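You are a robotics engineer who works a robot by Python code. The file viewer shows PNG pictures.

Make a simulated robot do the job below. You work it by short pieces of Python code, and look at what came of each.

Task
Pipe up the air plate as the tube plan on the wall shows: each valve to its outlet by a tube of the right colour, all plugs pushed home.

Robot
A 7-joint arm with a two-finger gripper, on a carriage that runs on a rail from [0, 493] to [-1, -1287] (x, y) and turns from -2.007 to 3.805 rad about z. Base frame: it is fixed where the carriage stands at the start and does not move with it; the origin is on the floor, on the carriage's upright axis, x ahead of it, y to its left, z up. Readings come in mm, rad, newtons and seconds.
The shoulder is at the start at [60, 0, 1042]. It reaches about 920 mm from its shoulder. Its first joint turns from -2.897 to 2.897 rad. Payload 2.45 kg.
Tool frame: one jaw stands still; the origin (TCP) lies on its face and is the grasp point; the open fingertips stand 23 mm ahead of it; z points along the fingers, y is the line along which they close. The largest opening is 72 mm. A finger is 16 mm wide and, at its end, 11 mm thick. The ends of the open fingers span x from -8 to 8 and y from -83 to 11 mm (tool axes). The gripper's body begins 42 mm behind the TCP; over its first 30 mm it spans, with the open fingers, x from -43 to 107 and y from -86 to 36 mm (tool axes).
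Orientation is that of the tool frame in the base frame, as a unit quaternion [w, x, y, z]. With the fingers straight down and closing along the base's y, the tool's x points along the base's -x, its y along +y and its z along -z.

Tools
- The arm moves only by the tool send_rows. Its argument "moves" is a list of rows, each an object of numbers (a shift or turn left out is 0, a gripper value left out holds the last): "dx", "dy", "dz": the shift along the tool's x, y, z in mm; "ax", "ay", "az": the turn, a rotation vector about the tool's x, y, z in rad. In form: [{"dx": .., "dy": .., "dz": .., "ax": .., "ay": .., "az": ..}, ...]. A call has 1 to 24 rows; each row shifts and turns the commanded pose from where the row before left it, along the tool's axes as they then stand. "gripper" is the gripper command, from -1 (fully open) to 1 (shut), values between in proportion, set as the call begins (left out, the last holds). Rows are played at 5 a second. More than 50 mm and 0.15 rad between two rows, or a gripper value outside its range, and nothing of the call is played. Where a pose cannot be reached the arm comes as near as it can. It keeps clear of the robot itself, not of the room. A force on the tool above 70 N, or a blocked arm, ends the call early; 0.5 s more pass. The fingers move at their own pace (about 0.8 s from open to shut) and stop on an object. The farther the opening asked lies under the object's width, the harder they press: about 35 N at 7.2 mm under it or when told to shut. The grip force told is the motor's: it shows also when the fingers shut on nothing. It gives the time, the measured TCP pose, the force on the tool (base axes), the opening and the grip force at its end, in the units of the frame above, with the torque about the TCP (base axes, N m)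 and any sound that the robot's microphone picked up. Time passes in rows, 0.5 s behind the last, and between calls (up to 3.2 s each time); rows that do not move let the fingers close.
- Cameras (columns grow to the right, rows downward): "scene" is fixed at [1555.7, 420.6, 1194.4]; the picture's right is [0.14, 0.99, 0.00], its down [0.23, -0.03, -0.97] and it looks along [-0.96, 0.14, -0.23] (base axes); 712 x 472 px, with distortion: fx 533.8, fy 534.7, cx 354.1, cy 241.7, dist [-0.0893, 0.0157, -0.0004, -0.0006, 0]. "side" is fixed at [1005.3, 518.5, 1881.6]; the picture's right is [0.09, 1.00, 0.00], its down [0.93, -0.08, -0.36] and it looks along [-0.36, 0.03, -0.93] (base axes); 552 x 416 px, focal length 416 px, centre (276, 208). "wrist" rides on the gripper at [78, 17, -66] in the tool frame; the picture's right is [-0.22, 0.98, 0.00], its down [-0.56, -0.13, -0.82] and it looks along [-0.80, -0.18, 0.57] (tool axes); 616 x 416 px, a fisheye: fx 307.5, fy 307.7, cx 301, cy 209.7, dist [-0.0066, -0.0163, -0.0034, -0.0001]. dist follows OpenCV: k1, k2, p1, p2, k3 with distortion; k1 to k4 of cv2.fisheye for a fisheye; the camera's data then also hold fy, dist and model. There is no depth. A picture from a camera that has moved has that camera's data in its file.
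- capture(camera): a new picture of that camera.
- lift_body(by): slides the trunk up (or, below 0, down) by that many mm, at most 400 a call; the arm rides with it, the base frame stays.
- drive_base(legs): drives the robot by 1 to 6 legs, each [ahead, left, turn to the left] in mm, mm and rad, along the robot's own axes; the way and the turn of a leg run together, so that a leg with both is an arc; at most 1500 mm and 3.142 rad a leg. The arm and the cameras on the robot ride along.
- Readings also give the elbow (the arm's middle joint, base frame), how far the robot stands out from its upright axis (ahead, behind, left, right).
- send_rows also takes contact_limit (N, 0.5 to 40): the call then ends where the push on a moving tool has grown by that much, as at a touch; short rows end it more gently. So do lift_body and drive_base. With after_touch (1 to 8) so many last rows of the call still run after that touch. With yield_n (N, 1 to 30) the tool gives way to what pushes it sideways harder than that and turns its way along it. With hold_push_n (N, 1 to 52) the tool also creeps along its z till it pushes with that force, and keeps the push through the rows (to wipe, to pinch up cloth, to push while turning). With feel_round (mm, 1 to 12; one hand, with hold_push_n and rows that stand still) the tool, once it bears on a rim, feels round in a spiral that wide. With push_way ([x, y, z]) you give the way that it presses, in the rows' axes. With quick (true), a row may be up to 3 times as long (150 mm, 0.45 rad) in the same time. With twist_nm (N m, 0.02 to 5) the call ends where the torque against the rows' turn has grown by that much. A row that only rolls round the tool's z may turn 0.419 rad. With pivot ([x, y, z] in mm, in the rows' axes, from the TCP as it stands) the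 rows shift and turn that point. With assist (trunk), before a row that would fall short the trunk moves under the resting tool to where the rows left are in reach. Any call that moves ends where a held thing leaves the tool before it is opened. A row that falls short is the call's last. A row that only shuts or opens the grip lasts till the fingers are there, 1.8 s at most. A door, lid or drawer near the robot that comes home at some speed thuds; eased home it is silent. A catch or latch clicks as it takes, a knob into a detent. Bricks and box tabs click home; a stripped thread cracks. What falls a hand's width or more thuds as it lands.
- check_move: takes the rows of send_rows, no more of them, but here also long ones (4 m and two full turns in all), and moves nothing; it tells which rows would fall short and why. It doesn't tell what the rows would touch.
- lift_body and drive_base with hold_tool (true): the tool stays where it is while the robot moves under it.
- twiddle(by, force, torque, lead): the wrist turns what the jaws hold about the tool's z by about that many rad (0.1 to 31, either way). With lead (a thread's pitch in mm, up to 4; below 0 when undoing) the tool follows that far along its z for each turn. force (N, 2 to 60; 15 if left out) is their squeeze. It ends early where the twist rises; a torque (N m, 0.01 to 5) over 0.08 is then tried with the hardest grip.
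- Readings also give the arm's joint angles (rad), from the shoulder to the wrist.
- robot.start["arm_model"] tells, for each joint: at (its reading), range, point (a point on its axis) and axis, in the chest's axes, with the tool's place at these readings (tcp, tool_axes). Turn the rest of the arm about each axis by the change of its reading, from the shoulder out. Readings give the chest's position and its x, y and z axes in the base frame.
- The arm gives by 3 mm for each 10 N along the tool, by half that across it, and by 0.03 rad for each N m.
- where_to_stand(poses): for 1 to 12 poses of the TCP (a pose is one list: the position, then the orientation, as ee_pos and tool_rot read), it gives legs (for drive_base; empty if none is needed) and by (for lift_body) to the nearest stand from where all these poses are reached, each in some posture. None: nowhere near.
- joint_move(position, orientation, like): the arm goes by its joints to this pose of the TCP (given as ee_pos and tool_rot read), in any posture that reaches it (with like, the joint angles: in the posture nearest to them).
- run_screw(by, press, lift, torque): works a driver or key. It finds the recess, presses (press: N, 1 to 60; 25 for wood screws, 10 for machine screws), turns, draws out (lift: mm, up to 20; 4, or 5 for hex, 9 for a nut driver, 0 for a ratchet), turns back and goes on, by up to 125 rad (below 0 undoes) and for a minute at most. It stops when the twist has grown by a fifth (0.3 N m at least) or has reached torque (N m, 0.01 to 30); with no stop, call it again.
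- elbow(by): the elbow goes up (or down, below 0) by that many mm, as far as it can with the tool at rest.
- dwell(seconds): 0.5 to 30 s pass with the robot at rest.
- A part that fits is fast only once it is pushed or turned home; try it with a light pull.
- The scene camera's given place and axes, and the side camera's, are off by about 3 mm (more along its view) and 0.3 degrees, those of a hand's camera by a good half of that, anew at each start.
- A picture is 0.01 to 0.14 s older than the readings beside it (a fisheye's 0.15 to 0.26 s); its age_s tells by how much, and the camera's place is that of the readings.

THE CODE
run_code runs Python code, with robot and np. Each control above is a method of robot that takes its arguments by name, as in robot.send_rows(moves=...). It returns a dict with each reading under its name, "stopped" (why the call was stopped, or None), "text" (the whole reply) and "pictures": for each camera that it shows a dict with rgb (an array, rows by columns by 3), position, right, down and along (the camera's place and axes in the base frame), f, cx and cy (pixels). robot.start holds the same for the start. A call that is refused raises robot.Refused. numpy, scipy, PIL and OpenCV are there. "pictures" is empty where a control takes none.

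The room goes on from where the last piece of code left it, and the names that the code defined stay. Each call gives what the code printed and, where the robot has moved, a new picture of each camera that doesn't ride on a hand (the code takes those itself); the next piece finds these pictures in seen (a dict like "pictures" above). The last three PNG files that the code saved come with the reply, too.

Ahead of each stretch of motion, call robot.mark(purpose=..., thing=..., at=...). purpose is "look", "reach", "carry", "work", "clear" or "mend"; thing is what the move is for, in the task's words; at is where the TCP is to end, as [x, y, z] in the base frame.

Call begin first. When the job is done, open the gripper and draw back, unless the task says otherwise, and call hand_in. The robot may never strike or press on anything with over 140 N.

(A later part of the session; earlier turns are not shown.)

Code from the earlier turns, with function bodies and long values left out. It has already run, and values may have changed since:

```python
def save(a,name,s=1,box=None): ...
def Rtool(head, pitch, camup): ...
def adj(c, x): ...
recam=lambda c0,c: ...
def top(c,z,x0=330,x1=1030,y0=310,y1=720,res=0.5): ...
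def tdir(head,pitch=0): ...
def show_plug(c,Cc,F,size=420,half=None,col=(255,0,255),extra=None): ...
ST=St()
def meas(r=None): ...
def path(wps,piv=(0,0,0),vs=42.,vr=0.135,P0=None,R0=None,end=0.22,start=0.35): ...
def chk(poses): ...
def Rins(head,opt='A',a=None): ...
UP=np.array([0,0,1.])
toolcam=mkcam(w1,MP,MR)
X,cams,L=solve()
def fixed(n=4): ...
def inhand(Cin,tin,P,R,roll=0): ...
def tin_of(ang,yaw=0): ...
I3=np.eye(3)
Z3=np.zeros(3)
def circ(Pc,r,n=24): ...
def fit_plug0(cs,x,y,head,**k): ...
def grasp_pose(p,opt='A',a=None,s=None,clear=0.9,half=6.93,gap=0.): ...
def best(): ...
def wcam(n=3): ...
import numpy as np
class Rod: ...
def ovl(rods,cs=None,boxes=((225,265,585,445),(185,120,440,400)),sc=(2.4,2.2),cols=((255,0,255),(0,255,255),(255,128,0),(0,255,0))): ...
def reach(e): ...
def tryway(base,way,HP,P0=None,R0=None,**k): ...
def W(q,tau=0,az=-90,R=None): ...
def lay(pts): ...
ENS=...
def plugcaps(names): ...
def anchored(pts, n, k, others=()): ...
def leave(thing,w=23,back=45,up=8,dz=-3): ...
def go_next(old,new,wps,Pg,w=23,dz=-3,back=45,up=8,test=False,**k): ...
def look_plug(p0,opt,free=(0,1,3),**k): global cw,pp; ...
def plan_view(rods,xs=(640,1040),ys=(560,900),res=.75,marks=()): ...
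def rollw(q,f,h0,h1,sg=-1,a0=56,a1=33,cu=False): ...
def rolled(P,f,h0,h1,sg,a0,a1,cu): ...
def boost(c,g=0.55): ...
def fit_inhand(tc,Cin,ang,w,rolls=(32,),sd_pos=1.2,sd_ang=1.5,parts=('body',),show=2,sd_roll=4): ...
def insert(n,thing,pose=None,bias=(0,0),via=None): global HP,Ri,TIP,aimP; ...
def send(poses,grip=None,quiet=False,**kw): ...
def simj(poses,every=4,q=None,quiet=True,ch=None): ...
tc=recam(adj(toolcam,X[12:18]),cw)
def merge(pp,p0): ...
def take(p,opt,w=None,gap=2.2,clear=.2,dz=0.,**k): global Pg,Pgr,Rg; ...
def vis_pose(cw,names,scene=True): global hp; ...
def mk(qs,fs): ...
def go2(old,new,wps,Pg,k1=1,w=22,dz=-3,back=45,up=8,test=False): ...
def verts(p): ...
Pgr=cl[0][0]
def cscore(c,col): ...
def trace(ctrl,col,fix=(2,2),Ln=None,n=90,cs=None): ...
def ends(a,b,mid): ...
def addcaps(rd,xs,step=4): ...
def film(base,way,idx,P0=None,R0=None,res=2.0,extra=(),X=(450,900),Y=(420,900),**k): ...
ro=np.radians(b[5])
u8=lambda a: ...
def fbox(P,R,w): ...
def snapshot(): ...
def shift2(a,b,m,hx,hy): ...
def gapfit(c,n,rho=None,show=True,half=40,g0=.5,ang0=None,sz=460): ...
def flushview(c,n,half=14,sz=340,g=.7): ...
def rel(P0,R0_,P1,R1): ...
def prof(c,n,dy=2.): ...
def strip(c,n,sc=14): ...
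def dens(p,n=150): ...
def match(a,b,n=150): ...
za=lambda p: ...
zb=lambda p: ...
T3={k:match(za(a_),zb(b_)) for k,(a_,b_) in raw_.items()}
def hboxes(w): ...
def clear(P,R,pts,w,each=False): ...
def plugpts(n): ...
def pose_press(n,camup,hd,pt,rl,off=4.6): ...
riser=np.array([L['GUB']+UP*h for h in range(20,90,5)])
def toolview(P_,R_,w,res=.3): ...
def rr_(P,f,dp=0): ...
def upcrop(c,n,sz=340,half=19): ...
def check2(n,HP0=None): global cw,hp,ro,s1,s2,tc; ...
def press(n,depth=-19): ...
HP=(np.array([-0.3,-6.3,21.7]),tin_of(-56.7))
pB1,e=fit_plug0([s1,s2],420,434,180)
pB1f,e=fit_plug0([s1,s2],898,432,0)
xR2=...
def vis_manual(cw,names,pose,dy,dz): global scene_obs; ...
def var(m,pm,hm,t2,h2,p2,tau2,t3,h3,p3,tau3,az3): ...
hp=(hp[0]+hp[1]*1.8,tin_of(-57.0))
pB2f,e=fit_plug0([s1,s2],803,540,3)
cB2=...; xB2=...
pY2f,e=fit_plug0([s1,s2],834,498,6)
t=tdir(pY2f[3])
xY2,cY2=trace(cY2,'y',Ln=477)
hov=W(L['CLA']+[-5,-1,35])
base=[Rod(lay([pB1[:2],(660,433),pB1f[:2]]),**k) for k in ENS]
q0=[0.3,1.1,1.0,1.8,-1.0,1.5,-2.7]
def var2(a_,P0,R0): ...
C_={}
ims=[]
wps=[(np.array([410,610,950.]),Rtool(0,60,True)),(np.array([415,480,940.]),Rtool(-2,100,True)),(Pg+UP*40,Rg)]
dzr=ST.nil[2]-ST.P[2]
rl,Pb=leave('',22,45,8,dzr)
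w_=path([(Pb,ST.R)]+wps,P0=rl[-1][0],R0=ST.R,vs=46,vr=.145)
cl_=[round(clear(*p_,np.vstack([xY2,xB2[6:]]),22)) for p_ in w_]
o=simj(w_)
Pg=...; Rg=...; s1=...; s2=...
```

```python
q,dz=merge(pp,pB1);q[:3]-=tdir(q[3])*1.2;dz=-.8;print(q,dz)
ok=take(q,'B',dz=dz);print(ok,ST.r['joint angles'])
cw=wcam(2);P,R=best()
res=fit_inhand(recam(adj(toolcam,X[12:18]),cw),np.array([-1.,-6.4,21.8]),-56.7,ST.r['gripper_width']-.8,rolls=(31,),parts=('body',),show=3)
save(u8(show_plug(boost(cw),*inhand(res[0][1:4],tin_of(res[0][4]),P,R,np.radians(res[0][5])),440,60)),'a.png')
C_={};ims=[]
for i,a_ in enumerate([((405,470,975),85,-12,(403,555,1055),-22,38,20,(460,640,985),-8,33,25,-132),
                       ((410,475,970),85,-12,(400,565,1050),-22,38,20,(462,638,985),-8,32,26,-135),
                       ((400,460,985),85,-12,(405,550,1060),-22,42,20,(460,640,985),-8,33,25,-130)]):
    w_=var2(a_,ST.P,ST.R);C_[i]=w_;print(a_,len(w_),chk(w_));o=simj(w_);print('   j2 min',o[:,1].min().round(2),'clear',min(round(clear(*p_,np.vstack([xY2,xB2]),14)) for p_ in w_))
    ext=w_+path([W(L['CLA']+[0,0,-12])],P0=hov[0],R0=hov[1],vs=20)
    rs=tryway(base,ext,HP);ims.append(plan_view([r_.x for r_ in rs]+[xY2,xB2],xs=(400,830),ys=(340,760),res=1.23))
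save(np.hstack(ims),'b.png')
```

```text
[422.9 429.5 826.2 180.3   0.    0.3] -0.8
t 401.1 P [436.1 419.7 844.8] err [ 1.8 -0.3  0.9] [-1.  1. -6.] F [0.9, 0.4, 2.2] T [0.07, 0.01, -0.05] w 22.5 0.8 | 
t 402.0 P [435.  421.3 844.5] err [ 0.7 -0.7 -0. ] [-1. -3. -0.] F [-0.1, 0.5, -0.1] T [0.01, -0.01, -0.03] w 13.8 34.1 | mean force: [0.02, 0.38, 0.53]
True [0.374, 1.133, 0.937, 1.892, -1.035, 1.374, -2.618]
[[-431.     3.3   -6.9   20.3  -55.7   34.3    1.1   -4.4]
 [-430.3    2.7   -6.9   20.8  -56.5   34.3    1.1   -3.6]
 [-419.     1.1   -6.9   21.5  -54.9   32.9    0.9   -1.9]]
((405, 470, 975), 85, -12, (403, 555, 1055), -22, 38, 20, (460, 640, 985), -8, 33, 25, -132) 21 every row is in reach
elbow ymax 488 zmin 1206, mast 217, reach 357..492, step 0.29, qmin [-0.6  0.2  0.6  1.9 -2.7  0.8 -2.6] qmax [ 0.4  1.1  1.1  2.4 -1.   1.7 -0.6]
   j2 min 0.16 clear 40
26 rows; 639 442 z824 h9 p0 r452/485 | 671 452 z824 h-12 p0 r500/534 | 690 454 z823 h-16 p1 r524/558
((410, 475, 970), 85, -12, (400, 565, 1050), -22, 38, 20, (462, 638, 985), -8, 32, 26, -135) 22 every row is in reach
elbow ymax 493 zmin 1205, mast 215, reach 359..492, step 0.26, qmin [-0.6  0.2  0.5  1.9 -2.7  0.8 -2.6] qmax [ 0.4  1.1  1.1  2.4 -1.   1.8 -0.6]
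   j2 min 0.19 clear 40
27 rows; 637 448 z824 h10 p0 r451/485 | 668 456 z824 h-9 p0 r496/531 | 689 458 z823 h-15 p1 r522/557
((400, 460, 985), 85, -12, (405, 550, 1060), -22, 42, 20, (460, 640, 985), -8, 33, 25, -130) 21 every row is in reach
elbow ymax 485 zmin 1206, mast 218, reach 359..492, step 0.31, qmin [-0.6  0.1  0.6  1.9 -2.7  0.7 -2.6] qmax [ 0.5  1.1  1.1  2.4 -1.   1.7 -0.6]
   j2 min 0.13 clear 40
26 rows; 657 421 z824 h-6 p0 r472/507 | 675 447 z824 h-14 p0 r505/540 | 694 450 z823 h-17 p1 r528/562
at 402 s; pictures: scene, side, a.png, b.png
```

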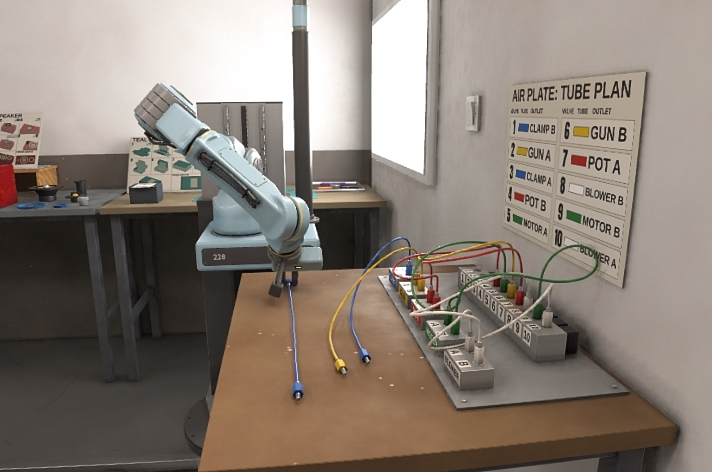

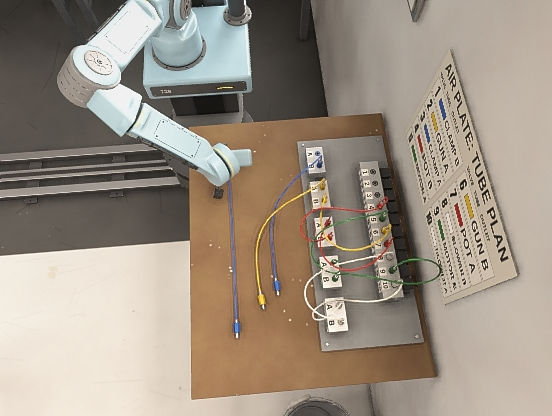

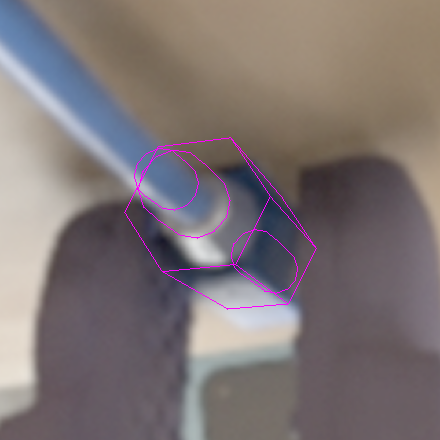

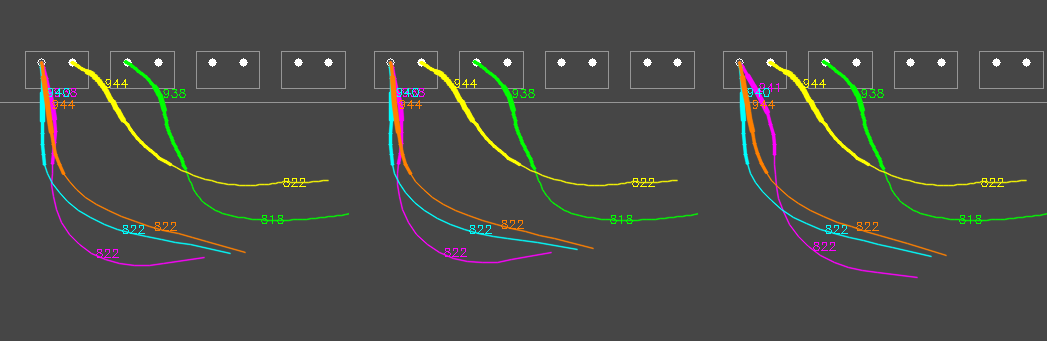

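```python
robot.mark(purpose='carry',thing='blue tube (plug to CLAMP A)',at=[float(v) for v in hov[0]])
r=send(C_[0]);print(r['joint angles'],r['elbow'])
check2('CLA',(np.array([-1.,-6.4,21.8]),HP[1]));save(ovl([],boxes=((250,200,560,440),(210,100,410,350)),sc=(2.5,2.4)),'b.png')
```

```text
t 406.6 P [430.4 674.2 928. ] err [ 1.6 -0.4 -0.7] [-3.  3. -5.] F [-0.4, 0.3, -0.2] T [0.01, -0.02, -0.03] w 13.3 35.1 | 
[-0.562, 0.808, 0.609, 2.154, -2.459, 1.426, -0.935] [312.6, 488.0, 1301.3]
[[-549.7    0.9   -6.3   20.7  -56.9   31.1    0.1   -2.2]
 [-549.5    0.8   -6.4   20.7  -56.8   31.5    0.1   -2.1]]
off [ 1.  -0.1 -1.1] tip-socket [-4.1 -1.3 37.9] axis [-0.1 -0.5] shoulder below fingers 3.2
at 407 s; pictures: scene, side, a.png, b.png
```

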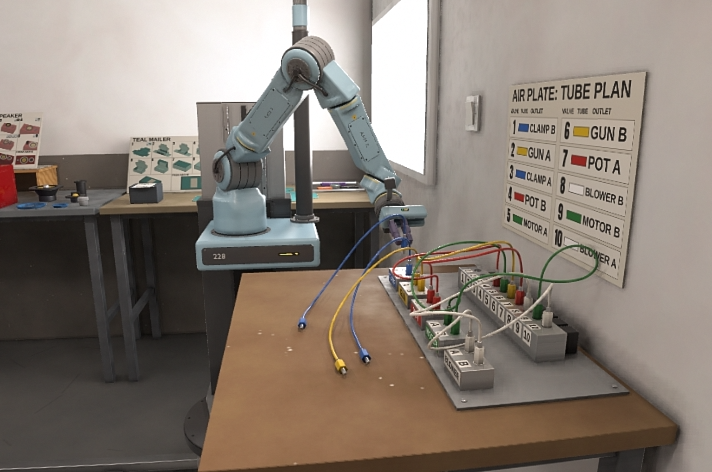

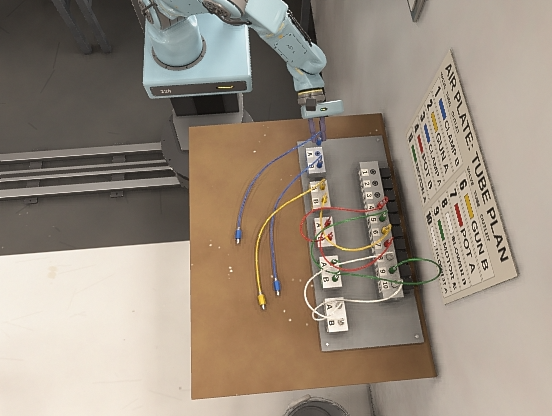

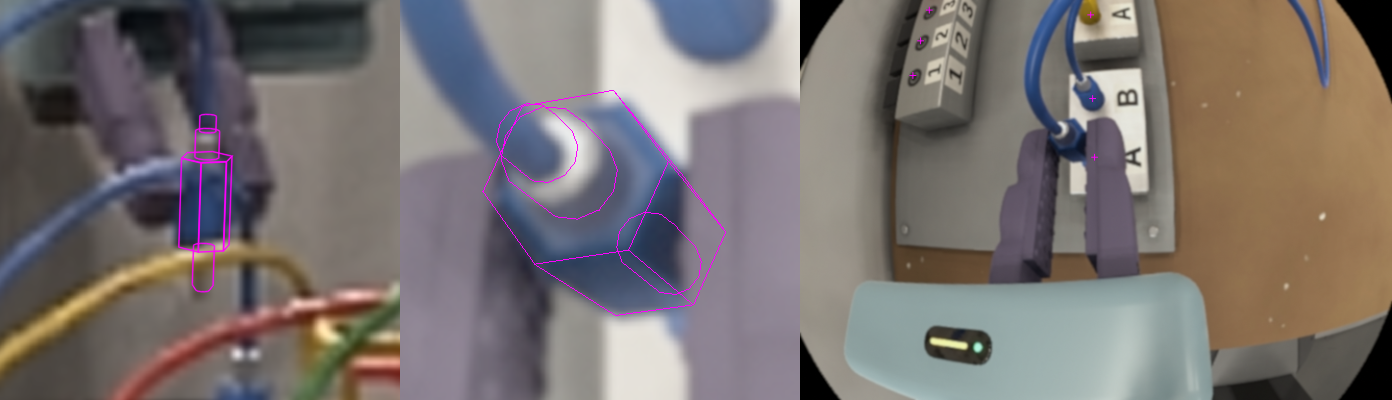

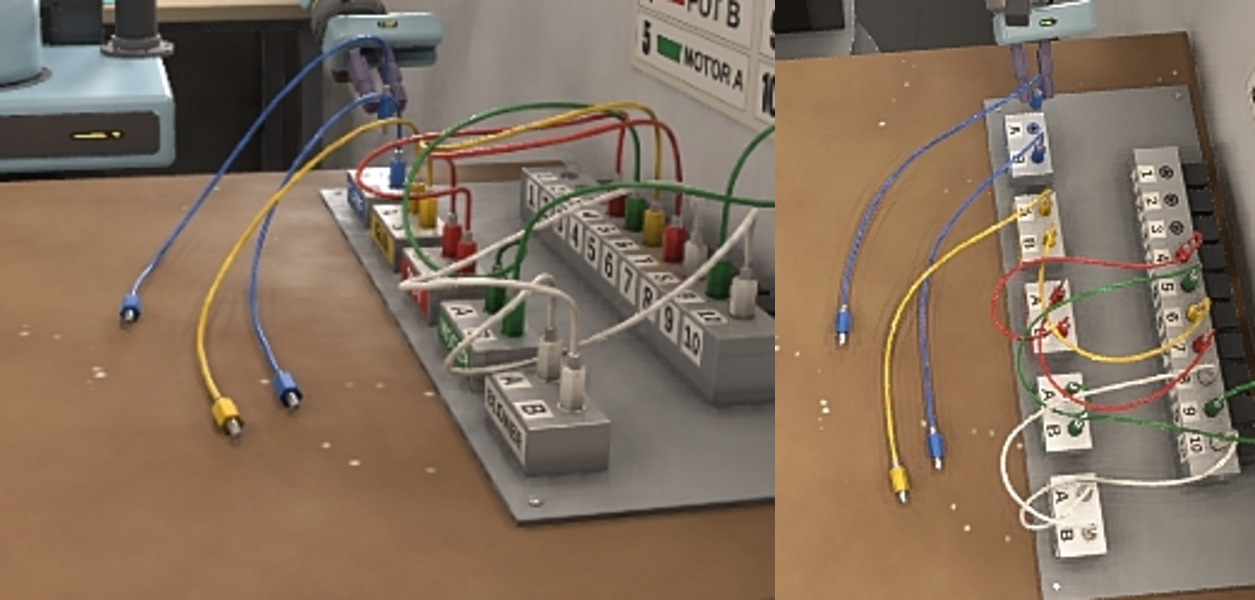

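```python
hp=(hp[0]+hp[1]*2.5,tin_of(-56.9))
pose=vis_pose(cw,['V1','V2','V3'],scene=True)
P,R=pose;print('tip-socket',P+R@(hp[0]+24*hp[1])-L['CLA'],hp)
save(np.hstack([u8(show_plug(boost(s1,.8),*inhand(*hp,P,R,ro),450,18)),u8(show_plug(boost(tc,.6),*inhand(*hp,Z3,I3,ro),450,42)),u8(show_plug(boost(s2,.8),*inhand(*hp,P,R,ro),450,18,extra=[circ(L['CLA'],8)]))]),'c.png')
```

```text
V1 0.24 [-2.2 -2.2] | V2 0.58 [-3.2 -2.5] | V3 0.69 [-4.  -2.8] | scene [-0.6 -0.4]
shift [ 0.4 -0.3  0.8] [ 4.1 -2.9 -0.9] axial 0.9
tip-socket [-3.6 -1.5 35.3] (array([-2. , -6.3, 22.6]), array([-0.8,  0. ,  0.5]))
at 407 s; pictures: c.png
```

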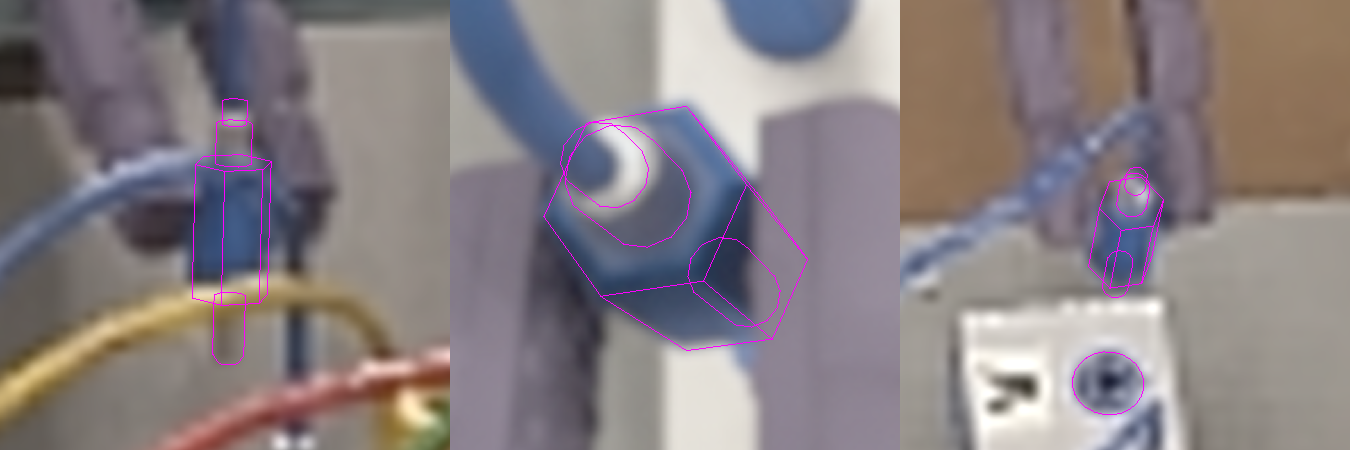

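```python
ok=insert('CLA','blue tube (plug into CLAMP A)',pose,via=[np.array([-1.5,0,18])]);print(ok)
s1,s2=fixed(12);save(np.hstack([strip(s1,n,10) for n in ('CLA','CLB','GUA')]),'a.png');save(top(s2,826),'b.png')
```

```text
t 409.0 P [434.  674.8 888.7] err [ 1.5 -1.1 -0.1] [ 1. -1. -7.] F [-0.9, -0.8, 2.0] T [-0.02, -0.02, -0.04] w 13.3 35.0 | 
t 410.2 P [433.2 674.2 879.5] err [ 0.7 -1.7  5.1] [  6. -12.  -7.] F [-0.5, -3.1, 18.1] T [-0.01, -0.22, -0.07] w 13.3 34.6 | heard: snap
t 411.1 P [433.6 674.3 879.8] err [ 1.1 -1.6 -2.3] [-2.  2. -6.] F [-0.3, -2.0, -2.8] T [-0.08, 0.04, -0.07] w 13.3 34.3 | 
seated at -13.9, under pull -13.6
True
at 411 s; pictures: scene, side, a.png, b.png
```

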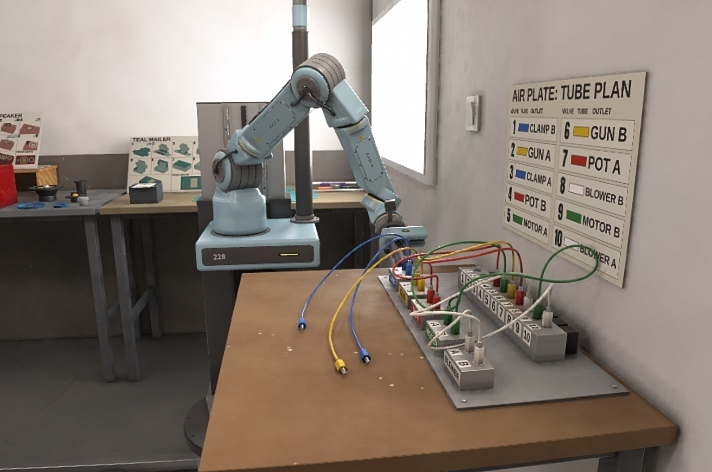

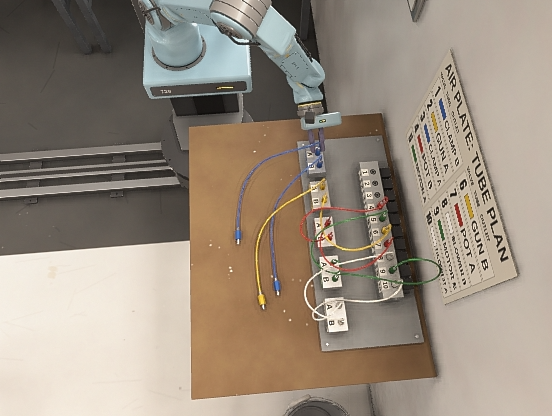

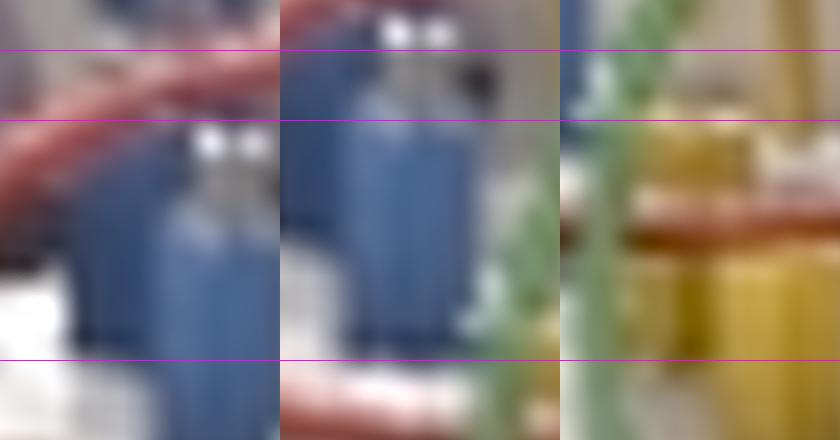

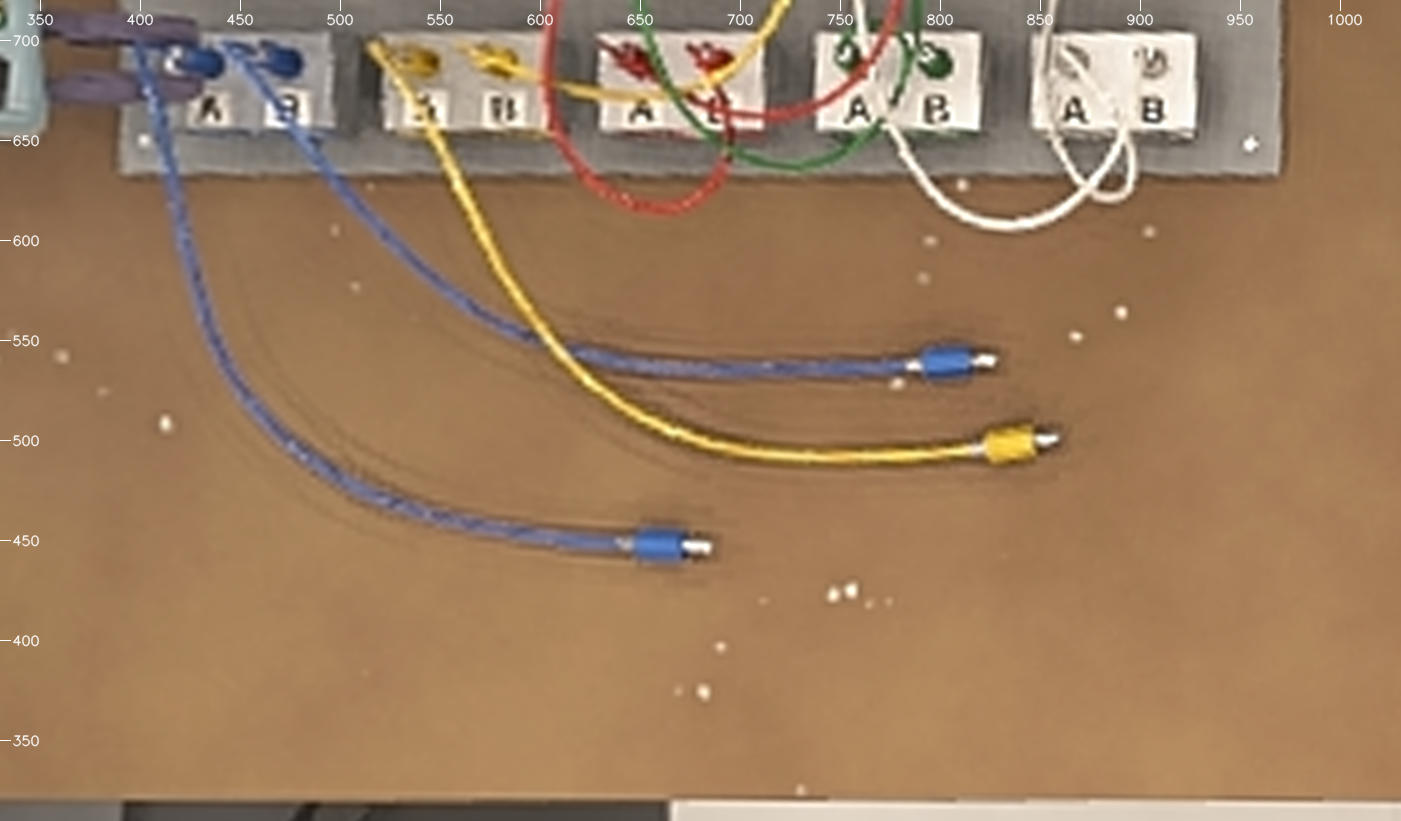

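```python
z2=meas()[0][2];r=send([(ST.P+UP*.7,ST.R)]*2);print('gave',meas()[0][2]-z2)
pF,e=fit_plug0([s1,s2],660,447,-3);print(pF,e,reach(pF));t=tdir(pF[3])
xB1,cB1=trace([L['CLA']+UP*12,L['CLA']+UP*45,(458,665,945),(472,600,935),(480,540,885),(510,485,845),(570,458,827),pF[:3]-t*40-UP*1.5,pF[:3]],'b',Ln=477);print(cB1.round())
save(ovl([xB1,xB2,xY2],boxes=((280,220,470,390),(220,120,350,320)),sc=(3.4,2.9)),'a.png')
Pg,Rg=grasp_pose(pF,'B',gap=2.2);h0=6;h1=pF[3]
wps=[rolled((405,650,1000),.2,h0,h1,1,33.3,56,True),rolled((500,545,1030),.58,h0,h1,1,33.3,56,True),rolled((625,465,965),.92,h0,h1,1,33.3,56,True),(Pg+UP*42,Rg)]
dzr=ST.nil[2]-ST.P[2];rl,Pb=leave('',22,45,8,dzr);w_=path([(Pb,ST.R)]+wps,P0=rl[-1][0],R0=ST.R,vs=46,vr=.148);print([round(clear(*p_,np.vstack([xY2,xB2,xB1[6:]]),22)) for p_ in w_])
go2('blue tube','blue tube (loose plug)',wps,Pg,dz=dzr,test=True)
```

```text
t 411.6 P [434.5 675.7 879.7] err [ 2.  -0.2 -3.1] [-2.  6. -6.] F [-1.0, -1.5, -6.8] T [-0.05, 0.16, 0.01] w 13.3 35.3 | 
gave -0.09999999999990905
[660.4 447.6 826.2  -2.4   0.    0. ] 1.6848621561920591 [479.1 514.3]
b len 471 zmax 942
[[451. 684. 867.]
 [451. 684. 900.]
 [467. 664. 938.]
 [480. 607. 937.]
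 [477. 578. 918.]
 [489. 497. 849.]
 [587. 458. 834.]
 [620. 449. 825.]
 [660. 448. 826.]]
[19, 34, 44, 51, 58, 63, 66, 67, 66, 65, 65, 67, 71, 77, 87, 99, 104, 105, 106, 107, 106, 100, 91, 68, 48, 39]
8 20 every row is in reach
elbow ymax 507 zmin 1160, mast 216, reach 394..513, step 0.12, qmin [-0.6  0.6  0.6  1.8 -2.5  1.3 -0.9] qmax [ 0.4  1.2  1.3  2.2 -2.1  1.5  1.3]
at 412 s; pictures: scene, side, a.png
```

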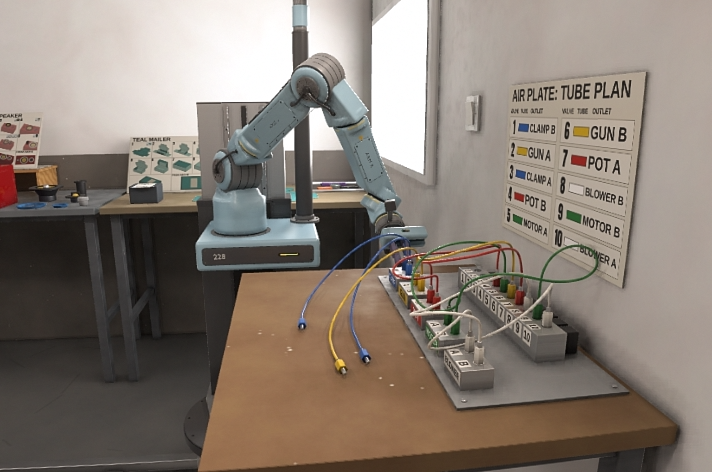

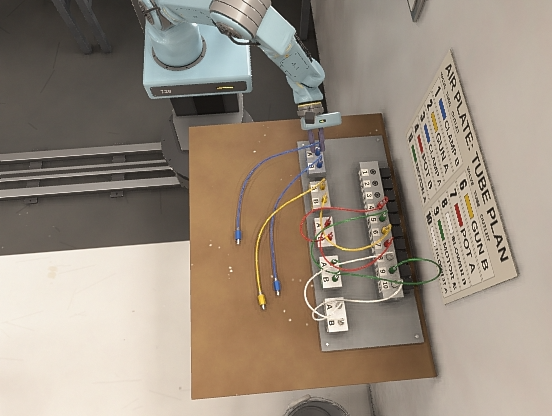

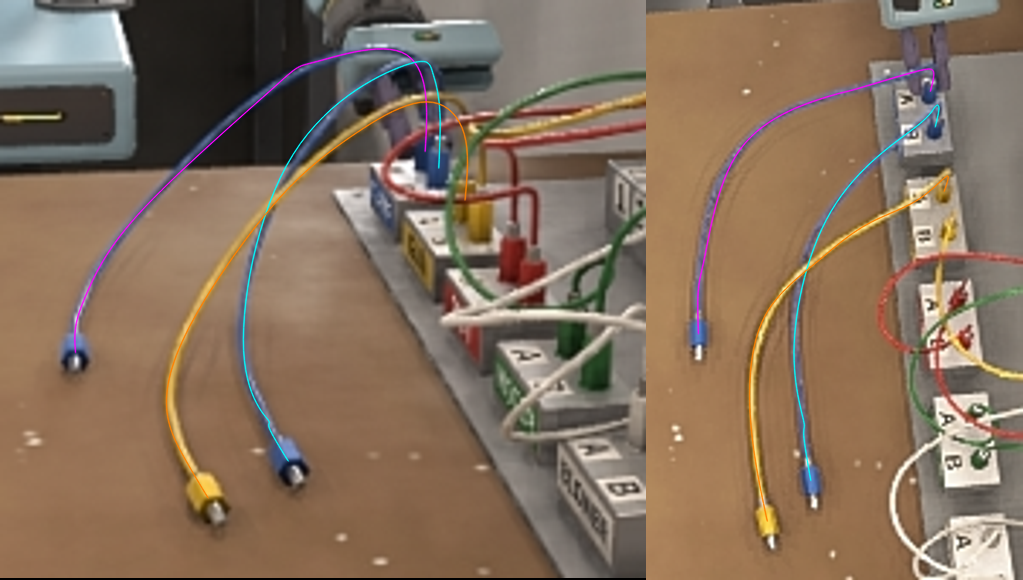

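```python
r=send([(ST.nil-UP*h,ST.R) for h in (2,5,5)])
r=go2('blue tube','blue tube (loose plug)',wps,Pg,dz=ST.nil[2]-ST.P[2])
if r:
    s1,s2=fixed(6);Pg,Rg=look_plug(pF,'B',free=(0,1,3,5),grow=4);save(np.hstack([strip(s1,n,10) for n in ('CLA','CLB','GUA')]),'b.png')
```

```text
t 412.4 P [434.  675.5 879.3] err [ 1.5 -0.4  4.2] [  8. -11.  -6.] F [-1.2, -0.7, 11.3] T [0.03, -0.1, -0.03] w 13.3 35.1 | 
8 20 every row is in reach
elbow ymax 507 zmin 1160, mast 216, reach 394..513, step 0.12, qmin [-0.6  0.6  0.6  1.8 -2.5  1.3 -0.9] qmax [ 0.4  1.2  1.3  2.2 -2.1  1.5  1.3]
t 419.5 P [649.1 455.3 884.6] err [ 0.7 -2.  -2. ] [-1. -1. -4.] F [-0.6, 0.1, 0.5] T [-0.02, 0.02, 0.0] w 22.7 0.1 | 
[0.401, 1.255, 1.218, 1.819, -2.353, 1.314, 1.264] [433.3, 178.3, 1154.5]
plug [656.9 449.1 826.2  -2.4   0.   -3. ] 0.53 off [ 1.  -0.6 -1.4]
at 420 s; pictures: scene, side, a.png, b.png
```

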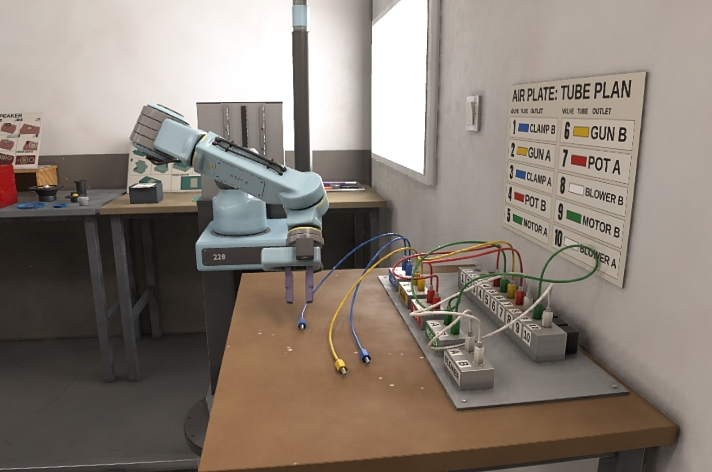

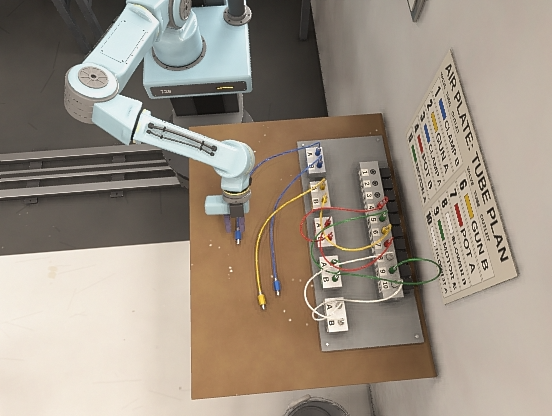

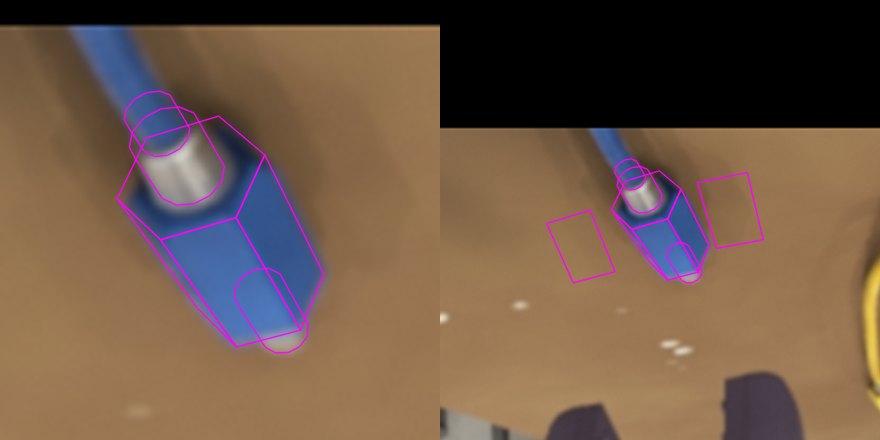

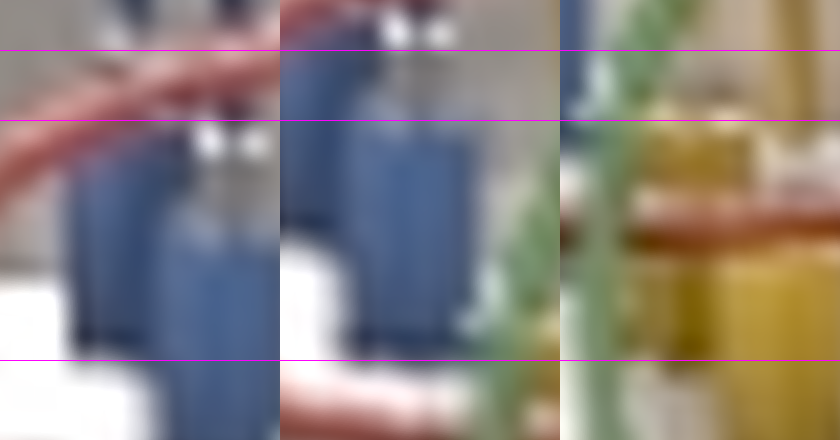

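```python
q,dz=merge(pp,pF);q[:3]-=tdir(q[3])*1.0;dz=-.8;print(q,dz)
ok=take(q,'B',dz=dz);print(ok,ST.r['joint angles'])
cw=wcam(2);P,R=best();s1,s2=fixed(3)
HP=(np.array([-0.3,-6.3,21.7]),tin_of(-56.7));TIP=HP[0]+24*HP[1]
save(np.hstack([u8(show_plug(boost(cw),*inhand(*HP,P,R,np.radians(30)),440,70)),show_plug(s2,*inhand(*HP,P,R,np.radians(30)),440,22)]),'a.png')
c=P+R@HP[0];t=R@HP[1]
base=[anchored([c,c-t*50+[0,0,-2],(540,468,838),(490,505,855),(477,578,918),(470,645,943)],'CLA',k,others=['CLB','GUA','GUB','V4']) for k in ENS]
Ri=Rins(24,'B',56.7);h0=q[3];h1=24;hov=W(L['V3']+[-7,-3,48])
w1=path([(Pgr+UP*30,Rg),rollw((650,480,925),.2,h0,h1,a1=33.3),rollw((635,560,1020),.52,h0,h1,a1=33.3),rollw((620,670,1060),.8,h0,h1,a1=33.3)],vs=44,vr=.148,end=.35)
w2=path([rollw((595,795,1020),1,h0,h1,a1=33.3),hov],P0=w1[-1][0],R0=w1[-1][1],vs=40,vr=.14,end=.15,start=.4)
print(len(w1),len(w2),chk(w1+w2));simj(w1+w2)
allt=np.vstack([xY2,xB2,xR2,riser,T3['Y1'],T3['G2']]);print([round(clear(*p_,allt,14)) for p_ in w1+w2])
ext=w1+w2+path([W(L['V3']+[0,0,-12])],P0=hov[0],R0=hov[1],vs=20)
rs,im=film(base,ext,[8,13,18,23,27,-1],anch=True,extra=[xY2,xB2,xR2],X=(350,800));save(im,'b.png')
```

```text
[658.4 449.  826.2  -2.4   0.   -3. ] -0.8
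t 420.7 P [647.6 458.7 844.1] err [ 1.5 -0.4 -0.1] [-1. -1. -2.] F [-0.7, -0.9, 2.3] T [-0.03, -0.02, 0.0] w 22.7 0.0 | 
t 421.6 P [646.8 456.  844.5] err [ 0.8 -1.1 -0.4] [-3. -1. -3.] F [0.2, -1.1, 1.0] T [-0.03, 0.05, 0.02] w 13.5 34.3 | mean force: [0.04, -0.54, 1.0]
True [0.384, 1.314, 1.159, 1.819, -2.431, 1.292, 1.328]
22 10 every row is in reach
elbow ymax 486 zmin 1142, mast 231, reach 494..582, step 0.13, qmin [-0.5  0.7  0.7  1.5 -2.4  0.8 -1.5] qmax [ 0.4  1.3  1.2  1.9 -2.1  1.3  1.3]
[37, 52, 59, 61, 63, 64, 67, 69, 73, 77, 81, 85, 90, 91, 91, 91, 92, 92, 94, 94, 95, 96, 95, 93, 91, 88, 83, 72, 56, 44, 40, 39]
at 422 s; pictures: scene, side, a.png, b.png
```

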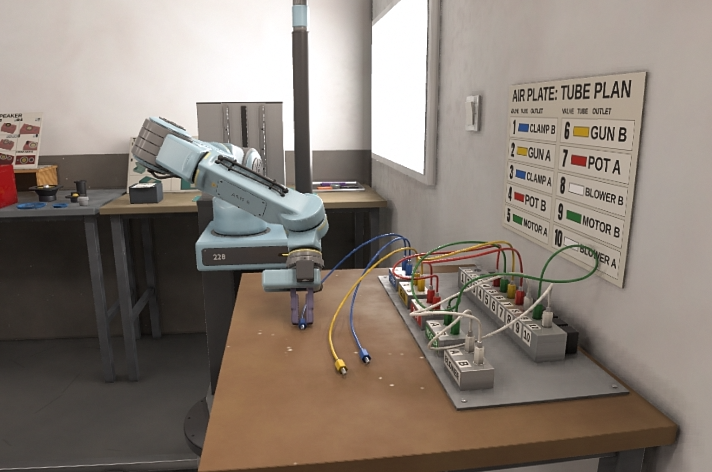

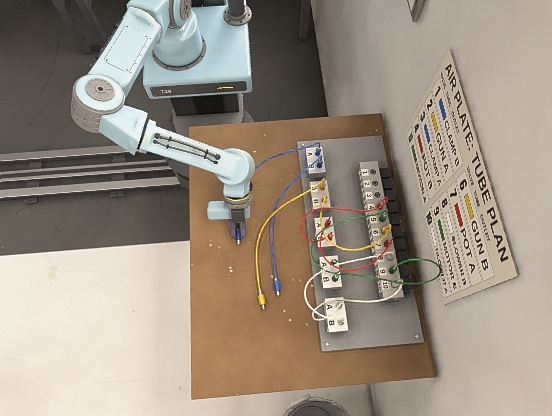

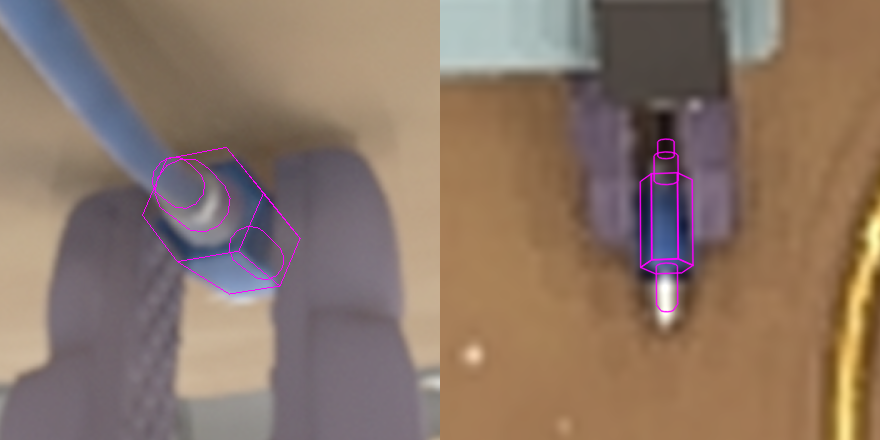

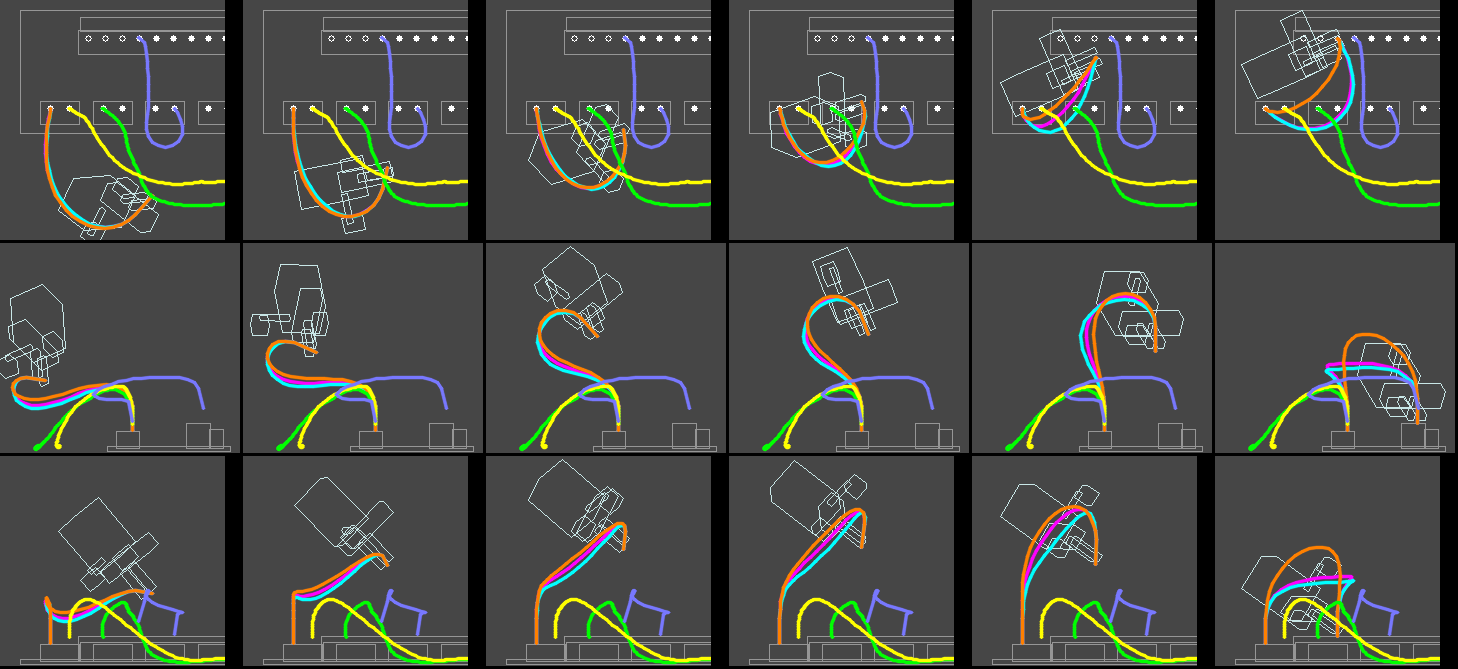

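```python
robot.mark(purpose='carry',thing='blue tube (plug to valve 3)',at=[float(v) for v in hov[0]])
send(w1,quiet=True);r=send(w2);print(r['joint angles'],r['elbow'])
check2('V3',(np.array([-2.,-6.4,22.5]),HP[1]));save(ovl([],boxes=((300,170,600,400),(240,90,440,320)),sc=(2.6,2.6)),'b.png')
```

```text
t 428.8 P [576.  807.5 954. ] err [ 2.  -0.1 -0.5] [ 4. -3. -0.] F [0.0, 0.5, -0.6] T [0.02, 0.02, 0.04] w 13.5 34.8 | 
[-0.48, 1.0, 0.667, 1.527, -2.375, 0.92, -1.374] [368.9, 484.8, 1239.6]
[[-417.3   -1.2   -6.4   21.8  -56.8   31.1   -0.1   -1.1]
 [-417.3   -1.    -6.3   21.6  -56.9   31.4   -0.2   -1.3]]
off [ 2.  -0.5 -0.9] tip-socket [-5.8 -3.3 46.6] axis [0.1 0.2] shoulder below fingers 5.6
at 429 s; pictures: scene, side, a.png, b.png
```

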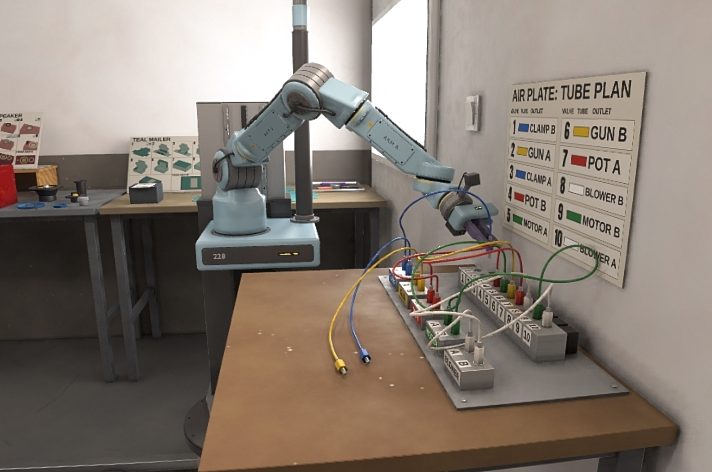

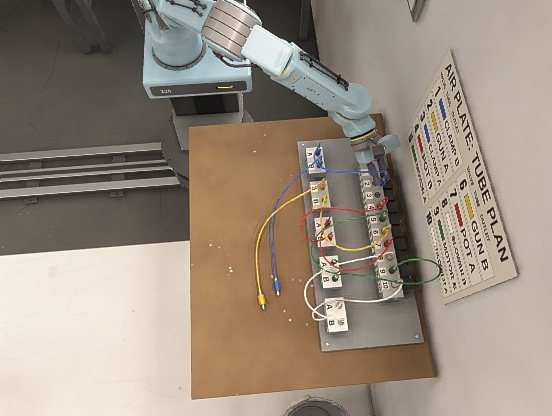

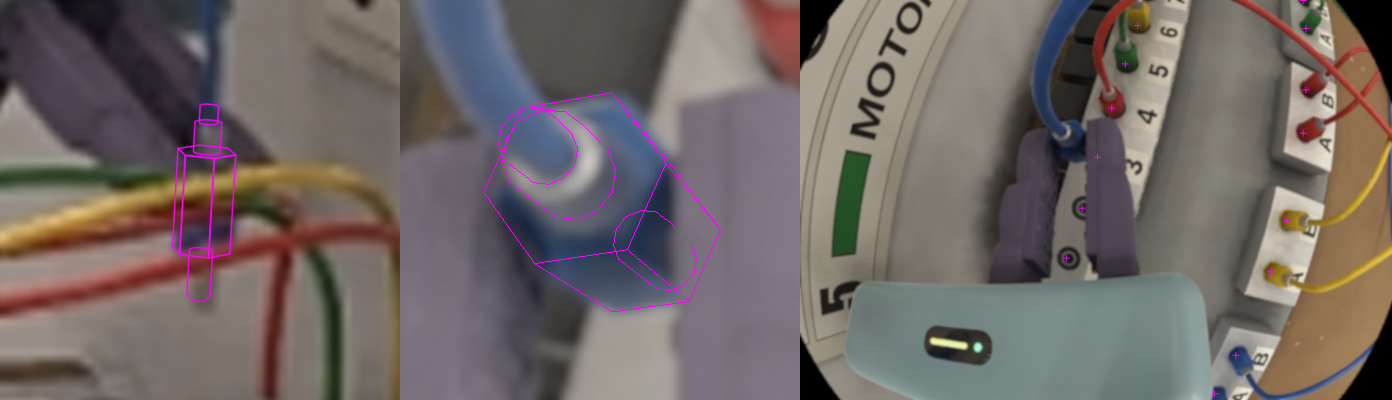

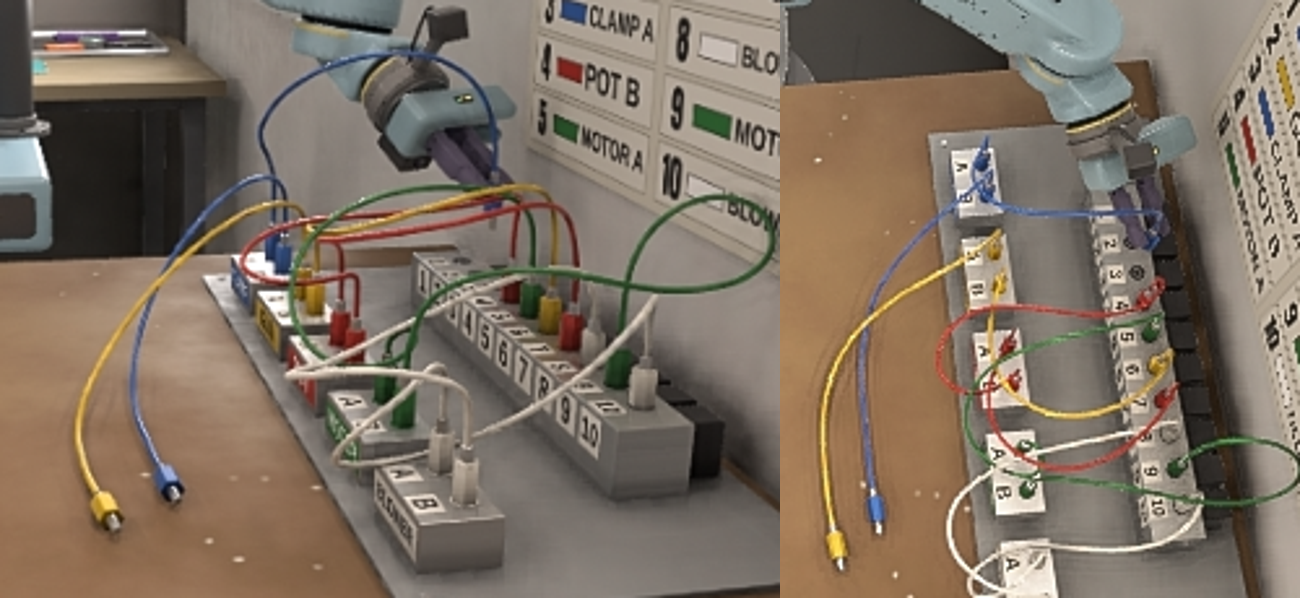

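```python
hp=(hp[0]+hp[1]*1.5,tin_of(-56.8))
pose=vis_pose(cw,['V1','V2'],scene=False)
P,R=pose;print('tip-socket',P+R@(hp[0]+24*hp[1])-L['V3'],hp)
save(np.hstack([u8(show_plug(boost(s1,.8),*inhand(*hp,P,R,ro),450,18)),u8(show_plug(boost(tc,.6),*inhand(*hp,Z3,I3,ro),450,42)),u8(show_plug(boost(s2,.8),*inhand(*hp,P,R,ro),450,18,extra=[circ(L['V3'],8)]))]),'c.png')
```

```text
V1 0.07 [ 0.2 -1. ] | V2 1.55 [ 0.2 -0.5] | 
shift [-0.1  0.7  0.2] [ 1.4  0.5 -0.7] axial 0.0
tip-socket [-5.9 -2.6 45.3] (array([-2.4, -6.4, 22.6]), array([-0.8,  0. ,  0.5]))
at 429 s; pictures: c.png
```

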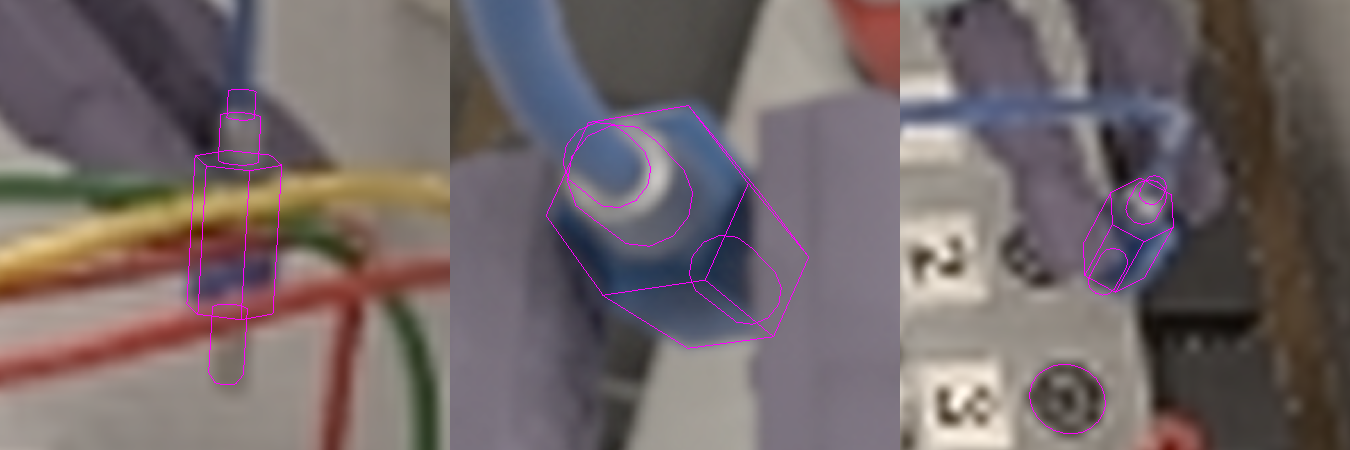

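```python
pose=(pose[0]+[.2,.3,-.3],pose[1])
ok=insert('V3','blue tube (plug into valve 3)',pose,via=[np.array([-1.5,0,22])]);print(ok)
s1,s2=fixed(12);save(np.hstack([strip(s1,n,10) for n in ('V3','V4','V5')]),'a.png');save(ovl([],boxes=((300,170,600,400),(240,90,440,320)),sc=(2.6,2.6)),'b.png')
```

```text
t 431.4 P [582.4 809.7 904.9] err [ 2.7 -0.4 -0.1] [ 1. -2. -0.] F [0.8, 0.5, 3.1] T [0.04, -0.05, 0.02] w 13.5 34.6 | 
t 432.6 P [582.  809.4 896.7] err [ 2.3 -0.7  6.1] [  4. -11.  -3.] F [-0.3, 0.2, 14.3] T [0.11, -0.09, 0.02] w 13.5 34.9 | heard: snap
t 433.5 P [582.4 809.7 896.9] err [ 2.7 -0.4 -3. ] [-2.  2. -1.] F [0.0, 0.9, -4.9] T [-0.04, 0.09, 0.04] w 13.5 35.3 | 
seated at -12.9, under pull -12.7
True
at 434 s; pictures: scene, side, a.png, b.png
```

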